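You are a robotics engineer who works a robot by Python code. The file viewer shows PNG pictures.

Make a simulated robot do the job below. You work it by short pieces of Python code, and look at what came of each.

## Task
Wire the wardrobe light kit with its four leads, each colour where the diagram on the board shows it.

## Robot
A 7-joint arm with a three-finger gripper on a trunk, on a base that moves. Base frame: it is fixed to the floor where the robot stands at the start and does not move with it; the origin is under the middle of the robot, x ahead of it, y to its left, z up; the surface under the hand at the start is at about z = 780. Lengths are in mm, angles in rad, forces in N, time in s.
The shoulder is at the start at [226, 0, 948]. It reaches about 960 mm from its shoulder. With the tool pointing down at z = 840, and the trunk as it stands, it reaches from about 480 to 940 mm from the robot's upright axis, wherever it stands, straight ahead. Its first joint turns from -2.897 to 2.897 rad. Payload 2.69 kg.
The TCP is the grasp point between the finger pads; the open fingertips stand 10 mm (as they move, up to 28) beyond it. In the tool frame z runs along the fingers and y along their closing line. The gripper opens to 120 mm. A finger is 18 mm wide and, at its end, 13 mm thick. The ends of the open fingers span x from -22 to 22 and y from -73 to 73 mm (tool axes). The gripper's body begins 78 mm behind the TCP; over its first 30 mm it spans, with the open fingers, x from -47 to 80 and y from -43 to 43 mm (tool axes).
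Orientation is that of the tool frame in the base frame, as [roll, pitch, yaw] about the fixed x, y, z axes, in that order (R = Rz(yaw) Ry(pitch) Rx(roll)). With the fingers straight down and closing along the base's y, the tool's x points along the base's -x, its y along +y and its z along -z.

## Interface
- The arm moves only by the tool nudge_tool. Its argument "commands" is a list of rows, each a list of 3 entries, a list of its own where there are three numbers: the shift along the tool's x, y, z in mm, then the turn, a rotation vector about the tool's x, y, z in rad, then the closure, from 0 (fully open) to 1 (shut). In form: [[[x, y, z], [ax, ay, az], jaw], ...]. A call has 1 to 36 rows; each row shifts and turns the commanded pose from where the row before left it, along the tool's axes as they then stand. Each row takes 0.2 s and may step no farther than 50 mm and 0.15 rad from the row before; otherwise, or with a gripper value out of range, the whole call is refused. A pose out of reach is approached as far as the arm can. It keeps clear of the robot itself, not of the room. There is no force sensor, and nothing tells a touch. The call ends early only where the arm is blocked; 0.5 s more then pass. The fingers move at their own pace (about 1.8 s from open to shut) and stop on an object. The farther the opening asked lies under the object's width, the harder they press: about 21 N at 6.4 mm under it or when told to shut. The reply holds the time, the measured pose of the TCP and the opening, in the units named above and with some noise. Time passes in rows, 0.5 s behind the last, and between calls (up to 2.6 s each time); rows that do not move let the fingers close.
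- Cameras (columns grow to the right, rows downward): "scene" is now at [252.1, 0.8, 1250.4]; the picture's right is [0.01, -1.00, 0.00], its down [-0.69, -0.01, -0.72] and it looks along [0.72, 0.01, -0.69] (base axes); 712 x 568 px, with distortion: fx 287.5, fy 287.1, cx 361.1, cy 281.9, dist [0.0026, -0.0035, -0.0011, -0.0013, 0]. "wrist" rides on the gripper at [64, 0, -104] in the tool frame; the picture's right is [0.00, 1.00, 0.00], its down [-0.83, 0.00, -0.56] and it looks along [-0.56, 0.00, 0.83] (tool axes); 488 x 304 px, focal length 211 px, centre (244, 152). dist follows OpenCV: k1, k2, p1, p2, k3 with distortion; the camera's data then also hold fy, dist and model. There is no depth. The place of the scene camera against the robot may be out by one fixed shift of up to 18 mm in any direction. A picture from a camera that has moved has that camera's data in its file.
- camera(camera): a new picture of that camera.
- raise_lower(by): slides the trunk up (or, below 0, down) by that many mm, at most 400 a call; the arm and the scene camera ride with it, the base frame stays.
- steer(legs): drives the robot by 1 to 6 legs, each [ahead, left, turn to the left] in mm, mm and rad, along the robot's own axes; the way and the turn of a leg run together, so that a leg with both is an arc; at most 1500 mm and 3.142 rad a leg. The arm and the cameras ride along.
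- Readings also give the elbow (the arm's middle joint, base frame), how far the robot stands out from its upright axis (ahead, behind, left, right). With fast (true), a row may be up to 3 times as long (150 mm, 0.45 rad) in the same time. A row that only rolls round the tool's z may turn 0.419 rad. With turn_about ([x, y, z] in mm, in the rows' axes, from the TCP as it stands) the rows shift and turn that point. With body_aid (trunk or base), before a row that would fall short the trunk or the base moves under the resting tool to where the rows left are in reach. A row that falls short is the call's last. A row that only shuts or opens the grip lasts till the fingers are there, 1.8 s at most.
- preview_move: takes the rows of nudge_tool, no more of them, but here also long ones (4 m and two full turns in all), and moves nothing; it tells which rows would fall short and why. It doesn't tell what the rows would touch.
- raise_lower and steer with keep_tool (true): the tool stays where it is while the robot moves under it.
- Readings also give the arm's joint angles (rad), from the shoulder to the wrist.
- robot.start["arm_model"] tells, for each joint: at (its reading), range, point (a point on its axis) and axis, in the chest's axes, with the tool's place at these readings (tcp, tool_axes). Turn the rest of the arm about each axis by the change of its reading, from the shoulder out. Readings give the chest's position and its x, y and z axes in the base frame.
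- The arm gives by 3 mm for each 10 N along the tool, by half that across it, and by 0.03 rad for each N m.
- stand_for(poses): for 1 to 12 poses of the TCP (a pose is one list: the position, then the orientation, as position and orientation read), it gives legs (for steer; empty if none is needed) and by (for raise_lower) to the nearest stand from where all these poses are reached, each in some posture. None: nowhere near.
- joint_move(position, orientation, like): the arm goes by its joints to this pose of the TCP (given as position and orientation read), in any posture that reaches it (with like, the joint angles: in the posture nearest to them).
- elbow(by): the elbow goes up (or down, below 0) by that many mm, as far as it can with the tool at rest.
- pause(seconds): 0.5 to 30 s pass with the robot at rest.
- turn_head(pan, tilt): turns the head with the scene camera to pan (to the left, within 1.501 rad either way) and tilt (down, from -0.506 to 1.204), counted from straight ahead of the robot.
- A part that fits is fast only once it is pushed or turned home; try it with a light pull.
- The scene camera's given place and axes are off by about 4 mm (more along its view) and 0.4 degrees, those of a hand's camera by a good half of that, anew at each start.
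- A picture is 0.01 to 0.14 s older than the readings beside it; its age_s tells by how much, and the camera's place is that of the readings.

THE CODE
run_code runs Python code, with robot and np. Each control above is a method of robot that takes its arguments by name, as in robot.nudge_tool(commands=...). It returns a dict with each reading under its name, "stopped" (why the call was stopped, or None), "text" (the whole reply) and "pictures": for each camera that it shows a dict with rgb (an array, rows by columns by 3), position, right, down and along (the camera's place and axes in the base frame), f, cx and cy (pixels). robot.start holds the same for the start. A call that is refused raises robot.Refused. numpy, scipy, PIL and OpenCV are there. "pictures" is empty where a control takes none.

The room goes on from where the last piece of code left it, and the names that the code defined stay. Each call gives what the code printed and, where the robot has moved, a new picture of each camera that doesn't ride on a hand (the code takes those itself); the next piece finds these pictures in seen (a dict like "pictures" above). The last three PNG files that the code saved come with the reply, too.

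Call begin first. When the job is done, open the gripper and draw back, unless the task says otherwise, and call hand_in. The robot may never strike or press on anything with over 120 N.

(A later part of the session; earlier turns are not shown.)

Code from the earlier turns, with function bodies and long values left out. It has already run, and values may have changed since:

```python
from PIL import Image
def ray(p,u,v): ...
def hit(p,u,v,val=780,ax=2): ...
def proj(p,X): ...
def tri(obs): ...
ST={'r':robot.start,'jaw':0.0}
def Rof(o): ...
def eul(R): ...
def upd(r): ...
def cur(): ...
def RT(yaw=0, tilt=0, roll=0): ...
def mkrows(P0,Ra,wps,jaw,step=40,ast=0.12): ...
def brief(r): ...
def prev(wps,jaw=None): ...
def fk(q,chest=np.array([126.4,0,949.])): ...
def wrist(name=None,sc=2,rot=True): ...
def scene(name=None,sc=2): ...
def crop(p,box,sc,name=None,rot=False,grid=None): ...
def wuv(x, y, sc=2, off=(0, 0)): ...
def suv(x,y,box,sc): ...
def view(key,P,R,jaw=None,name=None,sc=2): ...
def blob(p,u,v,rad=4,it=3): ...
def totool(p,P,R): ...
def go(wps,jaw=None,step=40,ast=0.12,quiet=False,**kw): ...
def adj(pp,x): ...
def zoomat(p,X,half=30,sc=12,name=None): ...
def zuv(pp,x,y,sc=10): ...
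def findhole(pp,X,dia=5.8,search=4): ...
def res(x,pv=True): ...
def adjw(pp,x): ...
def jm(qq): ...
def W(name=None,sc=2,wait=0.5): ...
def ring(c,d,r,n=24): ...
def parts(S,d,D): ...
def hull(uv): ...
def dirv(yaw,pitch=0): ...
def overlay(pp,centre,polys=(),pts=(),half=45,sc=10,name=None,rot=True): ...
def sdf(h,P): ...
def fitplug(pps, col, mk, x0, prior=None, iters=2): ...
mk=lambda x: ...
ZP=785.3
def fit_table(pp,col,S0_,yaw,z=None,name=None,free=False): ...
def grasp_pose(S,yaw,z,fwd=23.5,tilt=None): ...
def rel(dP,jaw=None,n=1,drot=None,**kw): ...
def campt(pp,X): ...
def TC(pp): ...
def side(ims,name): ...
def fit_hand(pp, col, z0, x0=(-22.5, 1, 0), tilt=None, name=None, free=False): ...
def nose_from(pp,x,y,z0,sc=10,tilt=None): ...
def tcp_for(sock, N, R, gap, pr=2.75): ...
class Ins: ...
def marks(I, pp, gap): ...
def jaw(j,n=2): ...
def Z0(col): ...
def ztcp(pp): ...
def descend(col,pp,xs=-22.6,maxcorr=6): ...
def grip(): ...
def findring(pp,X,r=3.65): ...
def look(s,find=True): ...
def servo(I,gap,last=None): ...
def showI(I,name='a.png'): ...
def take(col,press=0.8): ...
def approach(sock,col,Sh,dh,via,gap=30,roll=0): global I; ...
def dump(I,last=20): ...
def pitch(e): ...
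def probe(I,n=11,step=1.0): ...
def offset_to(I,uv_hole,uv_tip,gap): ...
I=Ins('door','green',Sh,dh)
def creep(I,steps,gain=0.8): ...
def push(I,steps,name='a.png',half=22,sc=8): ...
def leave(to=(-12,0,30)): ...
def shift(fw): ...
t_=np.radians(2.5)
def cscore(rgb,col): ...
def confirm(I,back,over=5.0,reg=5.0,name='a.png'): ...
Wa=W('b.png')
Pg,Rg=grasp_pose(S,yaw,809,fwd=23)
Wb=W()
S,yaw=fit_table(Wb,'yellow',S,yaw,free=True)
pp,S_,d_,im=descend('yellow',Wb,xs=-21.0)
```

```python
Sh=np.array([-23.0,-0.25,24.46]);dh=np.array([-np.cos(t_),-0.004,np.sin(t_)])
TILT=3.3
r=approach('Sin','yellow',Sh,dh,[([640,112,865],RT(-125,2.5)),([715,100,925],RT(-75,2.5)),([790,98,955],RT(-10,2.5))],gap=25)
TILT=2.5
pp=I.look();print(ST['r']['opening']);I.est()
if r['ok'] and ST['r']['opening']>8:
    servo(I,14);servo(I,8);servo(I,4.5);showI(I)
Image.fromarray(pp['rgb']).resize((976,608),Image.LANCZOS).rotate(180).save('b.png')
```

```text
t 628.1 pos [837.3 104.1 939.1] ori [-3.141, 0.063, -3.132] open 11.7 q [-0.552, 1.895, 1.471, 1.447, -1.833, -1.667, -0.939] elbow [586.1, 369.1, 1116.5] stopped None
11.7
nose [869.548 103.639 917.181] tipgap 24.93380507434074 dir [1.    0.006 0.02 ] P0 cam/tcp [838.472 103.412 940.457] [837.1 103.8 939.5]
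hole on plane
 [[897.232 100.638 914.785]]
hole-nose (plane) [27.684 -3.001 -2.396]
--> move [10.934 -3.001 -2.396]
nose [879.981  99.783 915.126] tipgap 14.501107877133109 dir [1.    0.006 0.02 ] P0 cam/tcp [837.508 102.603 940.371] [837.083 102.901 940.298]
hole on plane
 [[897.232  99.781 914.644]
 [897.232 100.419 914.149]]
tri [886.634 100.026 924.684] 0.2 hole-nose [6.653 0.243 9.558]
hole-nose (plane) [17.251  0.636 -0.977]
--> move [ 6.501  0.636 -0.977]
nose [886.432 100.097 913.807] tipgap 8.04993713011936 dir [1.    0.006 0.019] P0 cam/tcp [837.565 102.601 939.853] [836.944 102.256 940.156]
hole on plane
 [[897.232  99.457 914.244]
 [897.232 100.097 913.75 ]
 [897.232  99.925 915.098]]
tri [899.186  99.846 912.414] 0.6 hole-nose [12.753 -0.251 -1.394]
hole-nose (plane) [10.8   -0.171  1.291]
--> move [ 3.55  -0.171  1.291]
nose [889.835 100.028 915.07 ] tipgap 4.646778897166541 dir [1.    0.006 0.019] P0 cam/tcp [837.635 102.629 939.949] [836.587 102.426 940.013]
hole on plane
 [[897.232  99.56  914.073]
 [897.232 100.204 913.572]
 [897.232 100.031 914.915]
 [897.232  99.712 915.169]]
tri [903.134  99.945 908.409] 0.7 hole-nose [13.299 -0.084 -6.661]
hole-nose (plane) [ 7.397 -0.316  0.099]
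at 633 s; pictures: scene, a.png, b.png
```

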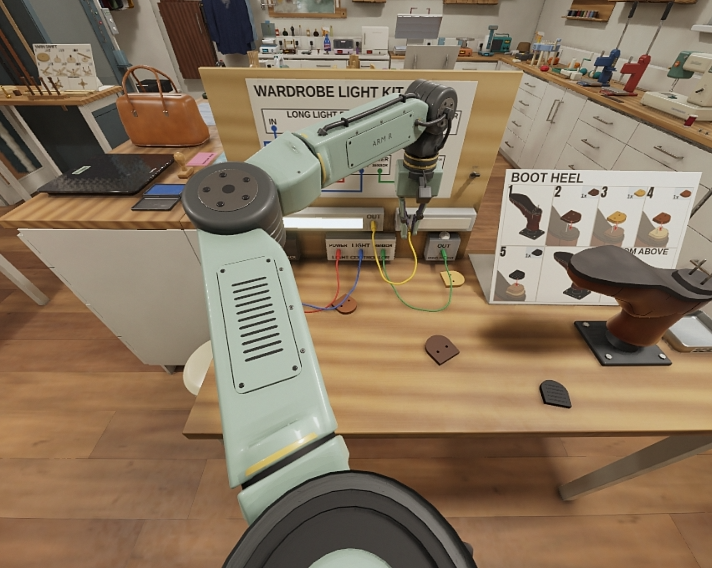

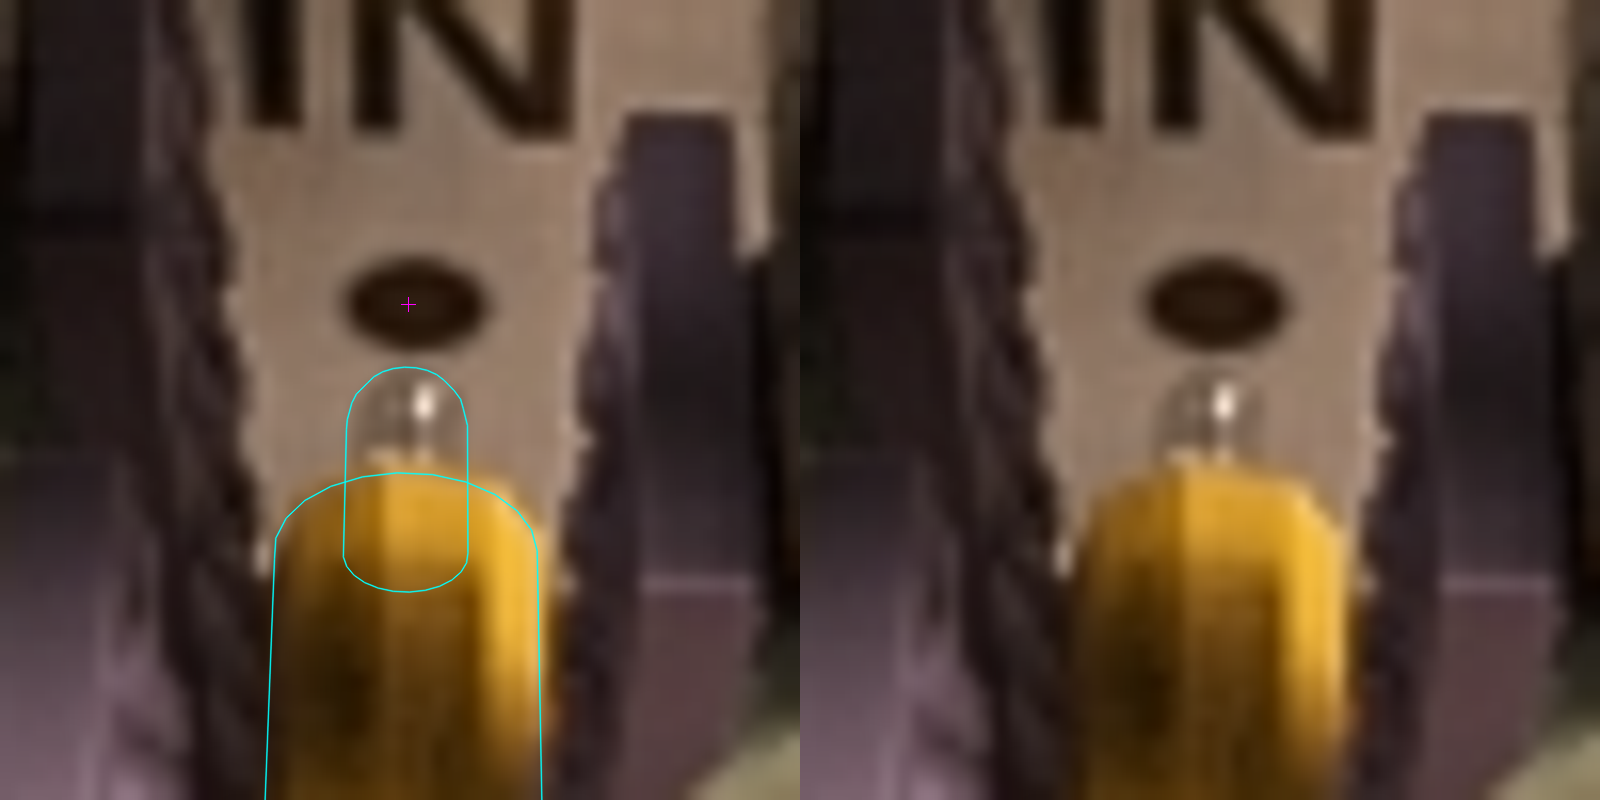

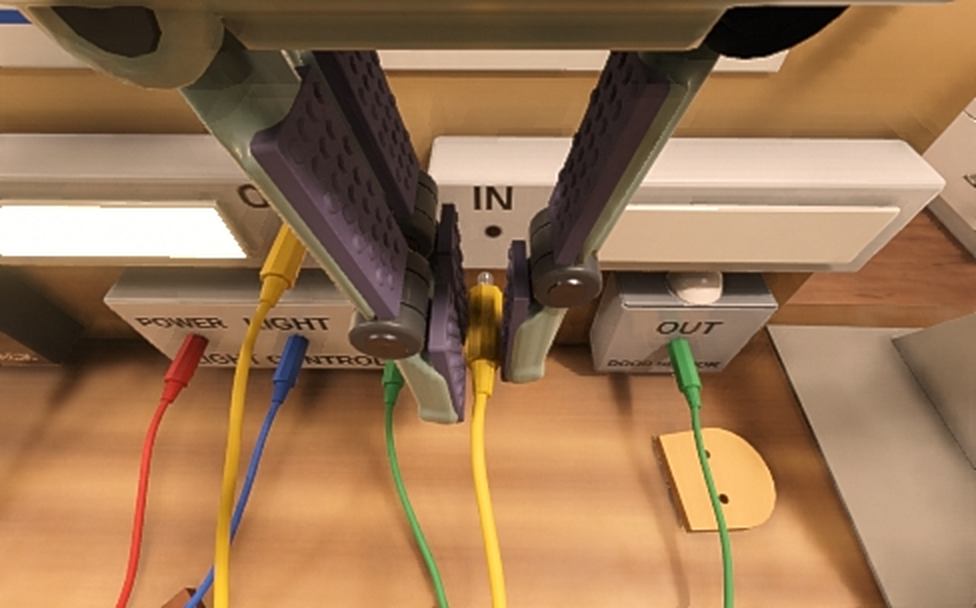

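```python
push(I,[[2,-0.15,-0.2],[2,0,-0.1],2,2,2])
```

```text
[22.985 -2.687 -2.282] tcp [859.3  99.1 937. ] cam [860.47   99.525 937.587] pitch 0.0620 0.0624 uv None
[24.985 -2.687 -2.382] tcp [861.8  98.4 937. ] cam [863.179  99.726 937.49 ] pitch 0.0620 0.0644 uv None
[26.985 -2.687 -2.382] tcp [864.1 100.6 936.2] cam [865.055  99.528 936.878] pitch 0.0610 0.0597 uv None
[28.985 -2.687 -2.382] tcp [866.   99.5 936.3] cam [865.945 100.223 937.075] pitch 0.0610 0.0575 uv None
[30.985 -2.687 -2.382] tcp [866.6 100.5 937.6] cam [867.135  99.735 937.167] pitch 0.0560 0.0551 uv None
at 639 s; pictures: scene, a.png
```

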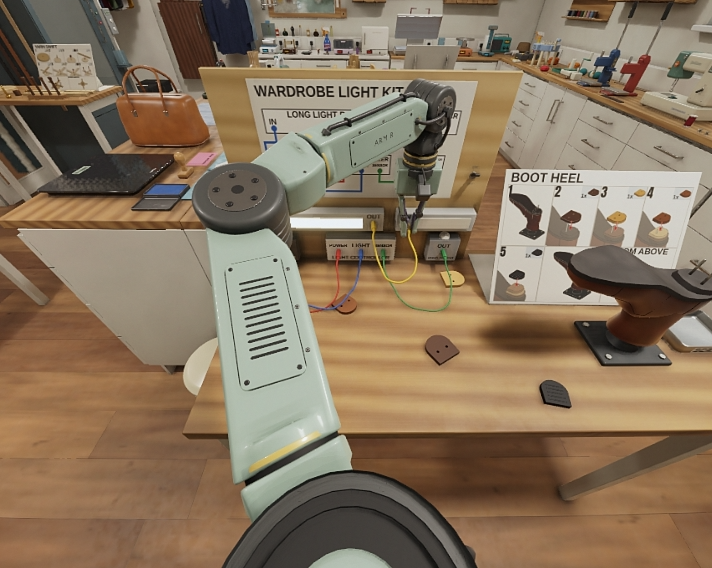

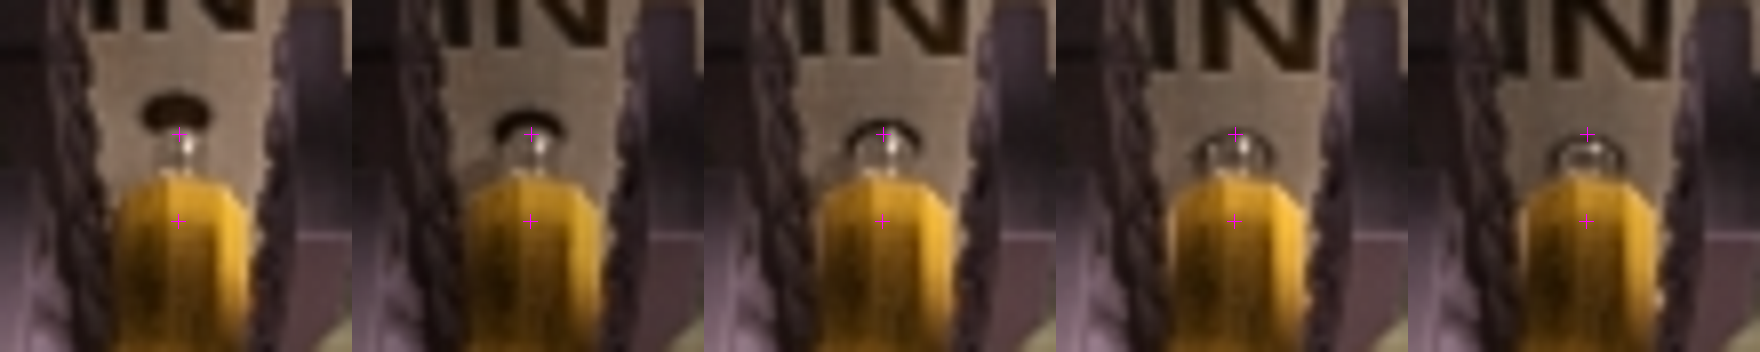

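```python
push(I,[[2,0,-0.1],2,2,1.5,1.5,1.2],sc=7)
```

```text
[32.985 -2.687 -2.482] tcp [868.2  99.5 936.5] cam [869.034  99.639 936.666] pitch 0.0560 0.0548 uv None
[34.985 -2.687 -2.482] tcp [868.5  99.4 937. ] cam [870.424 100.849 938.16 ] pitch 0.0509 0.0525 uv None
[36.985 -2.687 -2.482] tcp [871.5  99.3 936.5] cam [872.826  98.835 938.164] pitch 0.0519 0.0534 uv None
[38.485 -2.687 -2.482] tcp [871.9  99.4 936.6] cam [873.323 100.439 937.161] pitch 0.0519 0.0528 uv None
[39.985 -2.687 -2.482] tcp [872.7  99.6 937.6] cam [874.806 100.542 937.853] pitch 0.0510 0.0491 uv None
[41.185 -2.687 -2.482] tcp [872.7  99.6 937.7] cam [874.896  99.936 937.95 ] pitch 0.0469 0.0473 uv None
at 646 s; pictures: scene, a.png
```

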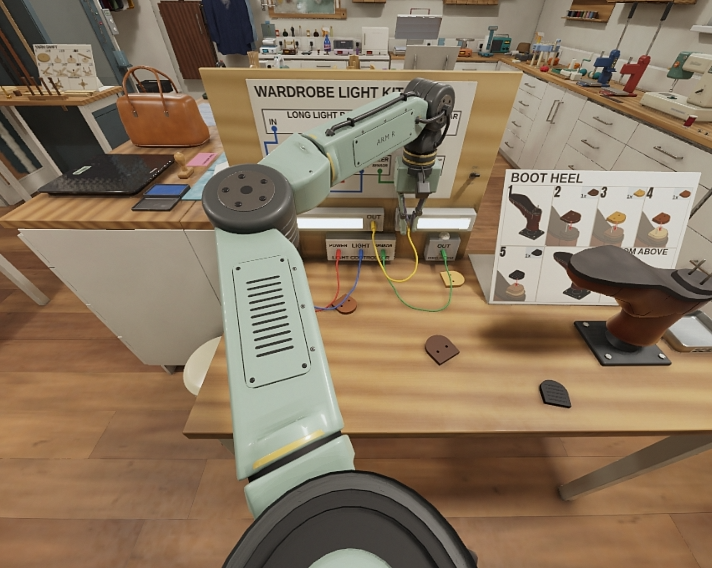

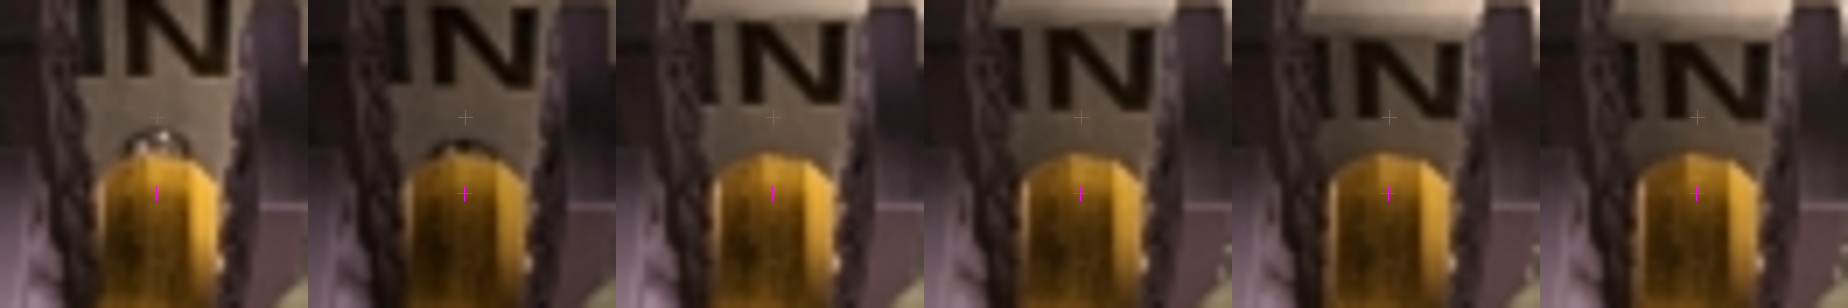

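```python
L=confirm(I,5.3,over=6.0,reg=4.0)
leave()
r=go([([780,110,1010],RT(0,10))])
r=go([([700,130,990],RT(0,25)),([681.5,120.5,959.9],RT(0,30))],jaw=0.0)
Fa=W('b.png')
r=go([([680.6,320.4,959],RT(0,30))],jaw=0.0)
Fb=W('c.png')
```

```text
opening 12.1
[872.3  99.7 937.3] [ 0.064  0.001 -0.998]
[869.4 100.4 938. ] [ 0.064  0.001 -0.998]
[869.4 100.3 937.9] [ 0.06   0.001 -0.998]
[869.8 100.1 938.3] [ 0.046  0.006 -0.999]
[869.5 100.3 937.9] [ 0.061  0.001 -0.998]
[869.4 100.3 937.8] [ 0.061  0.001 -0.998]
t 659.4 pos [ 778.8  110.2 1009.3] ori [3.141, 0.177, -3.14] open 27.0 q [-0.693, 1.969, 1.281, 1.676, -1.85, -1.712, -1.066] elbow [546.8, 404.3, 1146.2] stopped None
t 660.6 pos [682.3 120.4 959.8] ori [-3.139, 0.528, 3.139] open 111.6 q [-0.939, 1.874, 1.15, 2.34, -1.555, -1.588, -1.457] elbow [501.5, 475.9, 1118.4] stopped None
t 662.8 pos [681.5 321.7 958. ] ori [3.141, 0.52, -3.138] open 119.8 q [-1.477, 1.62, 1.054, 2.339, -1.566, -1.574, -0.876] elbow [341.3, 576.6, 1033.1] stopped None
at 663 s; pictures: scene, a.png, b.png, c.png
```

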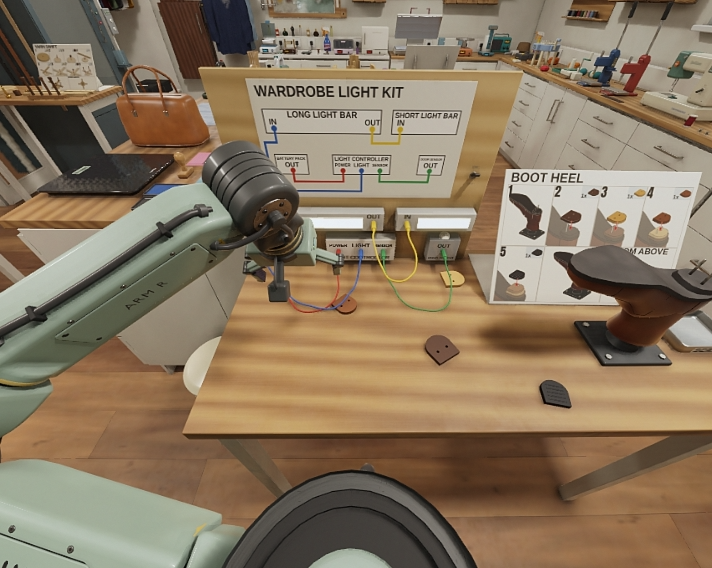

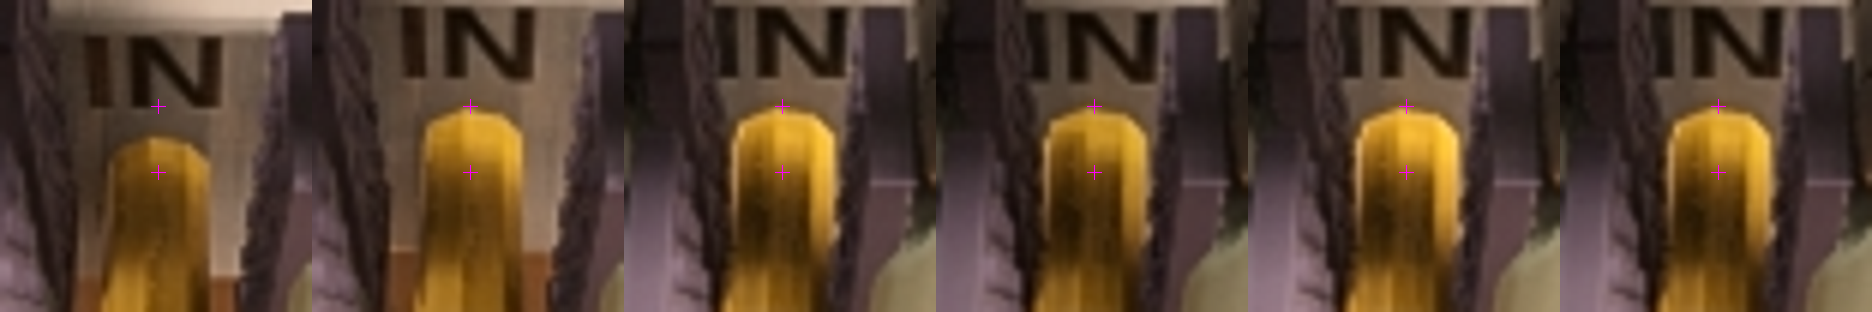

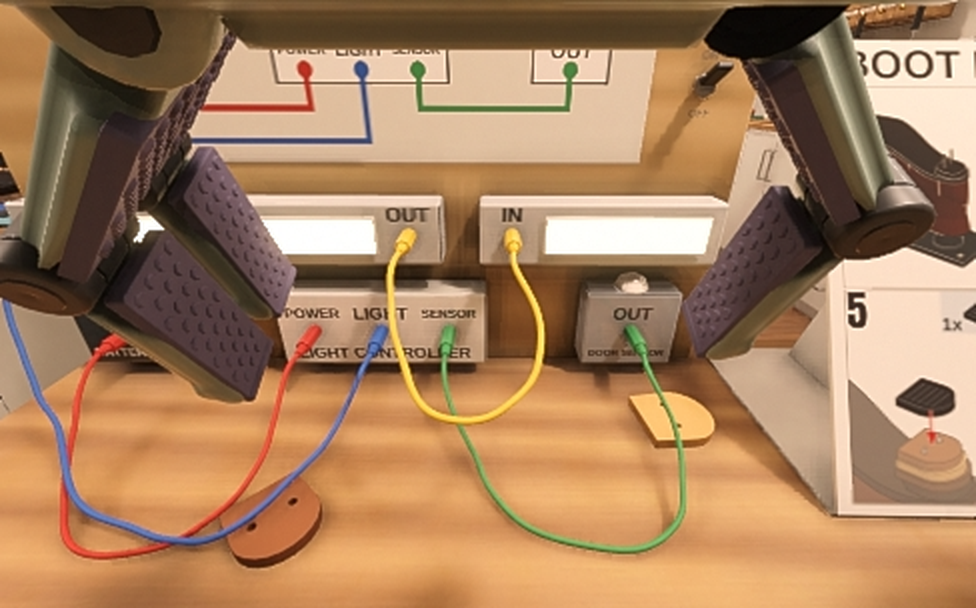

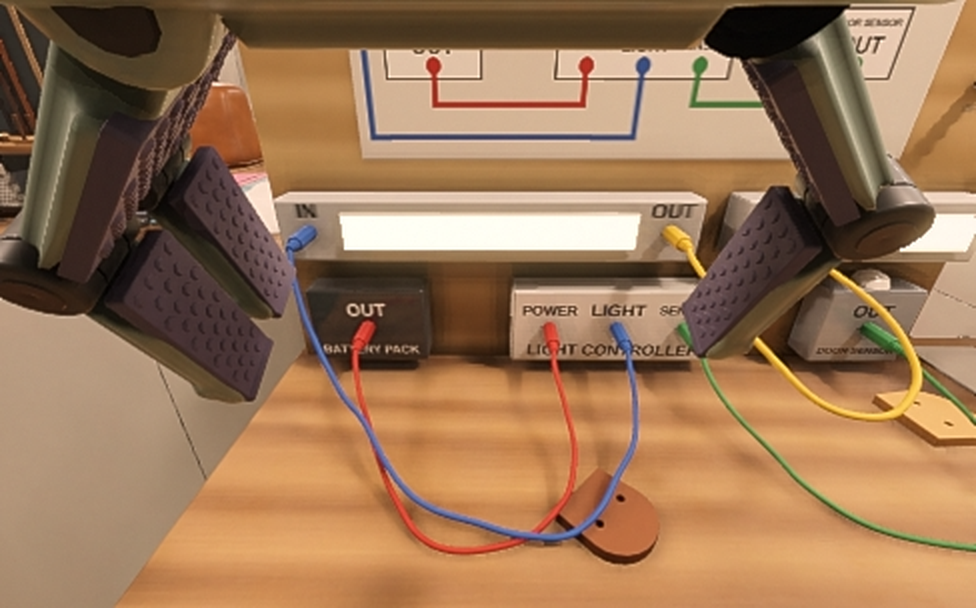

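```python
r=go([([600,460,1020],RT(0,30))],jaw=0.0)
upd(robot.pause(seconds=5))
Sf=scene();crop(Sf,(215,60,600,420),3,'a.png');brief(ST['r'])
```

```text
t 664.9 pos [ 597.9  459.7 1017.5] ori [3.141, 0.53, -3.138] open 119.8 q [-1.805, 1.496, 0.833, 2.225, -1.747, -1.716, -0.435] elbow [219.5, 578.4, 1001.5] stopped None
t 669.9 pos [ 598.1  459.4 1017.3] ori [3.139, 0.528, -3.138] open 119.8 q [-1.805, 1.497, 0.833, 2.225, -1.747, -1.716, -0.436] elbow [217.7, 577.2, 1000.1] stopped None
at 670 s; pictures: scene, a.png
```

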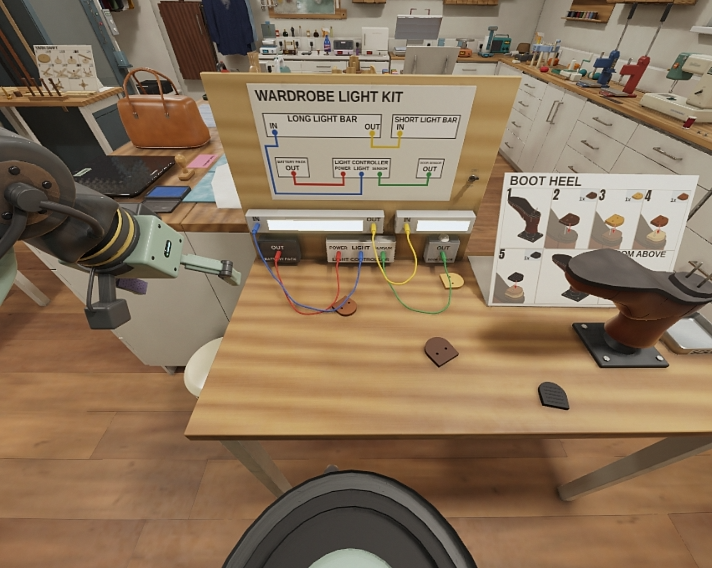

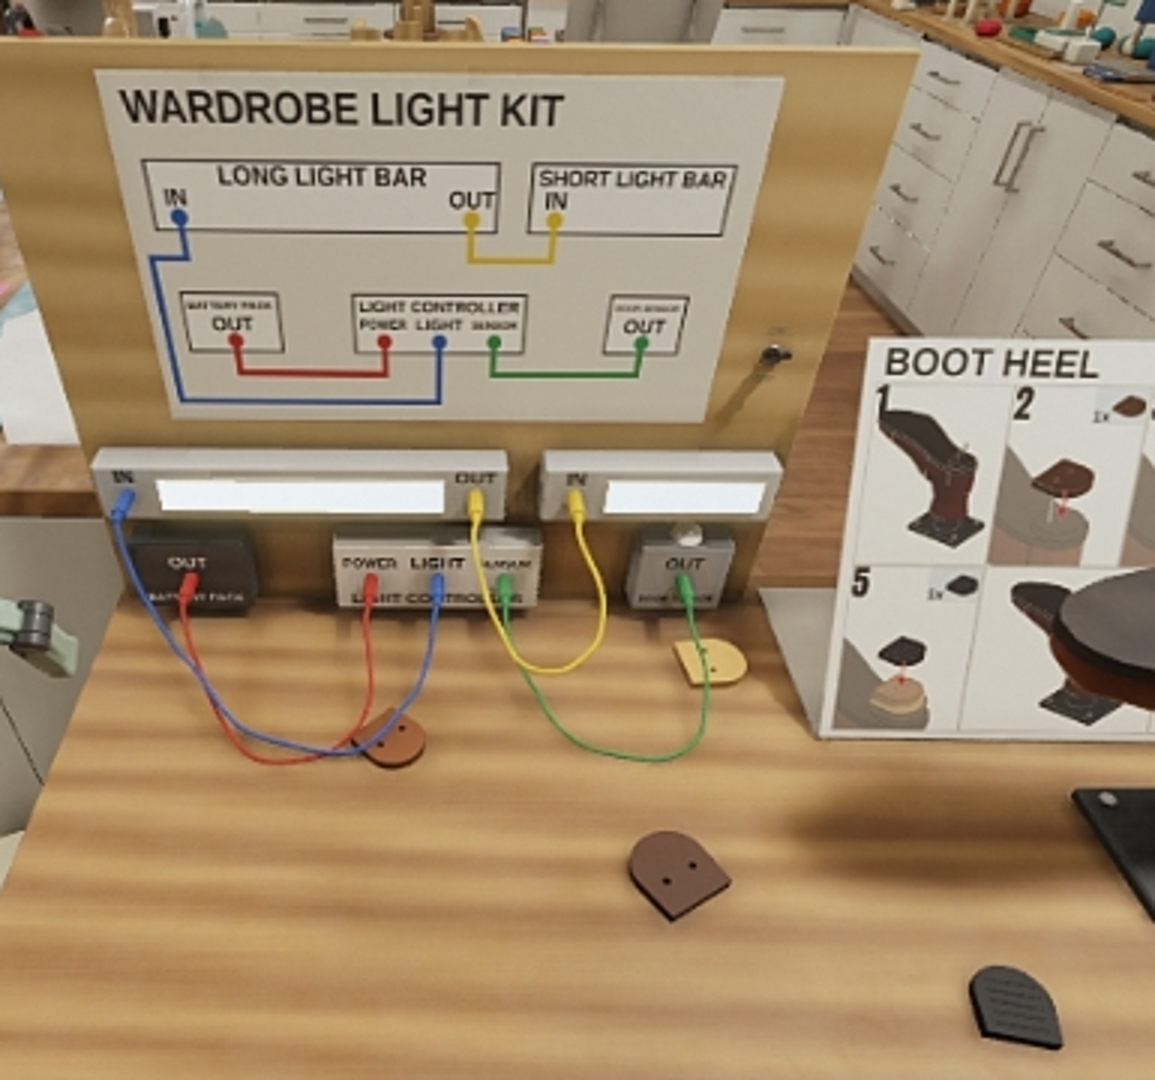

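Request:
hand_in()

```text
Handed in.
```

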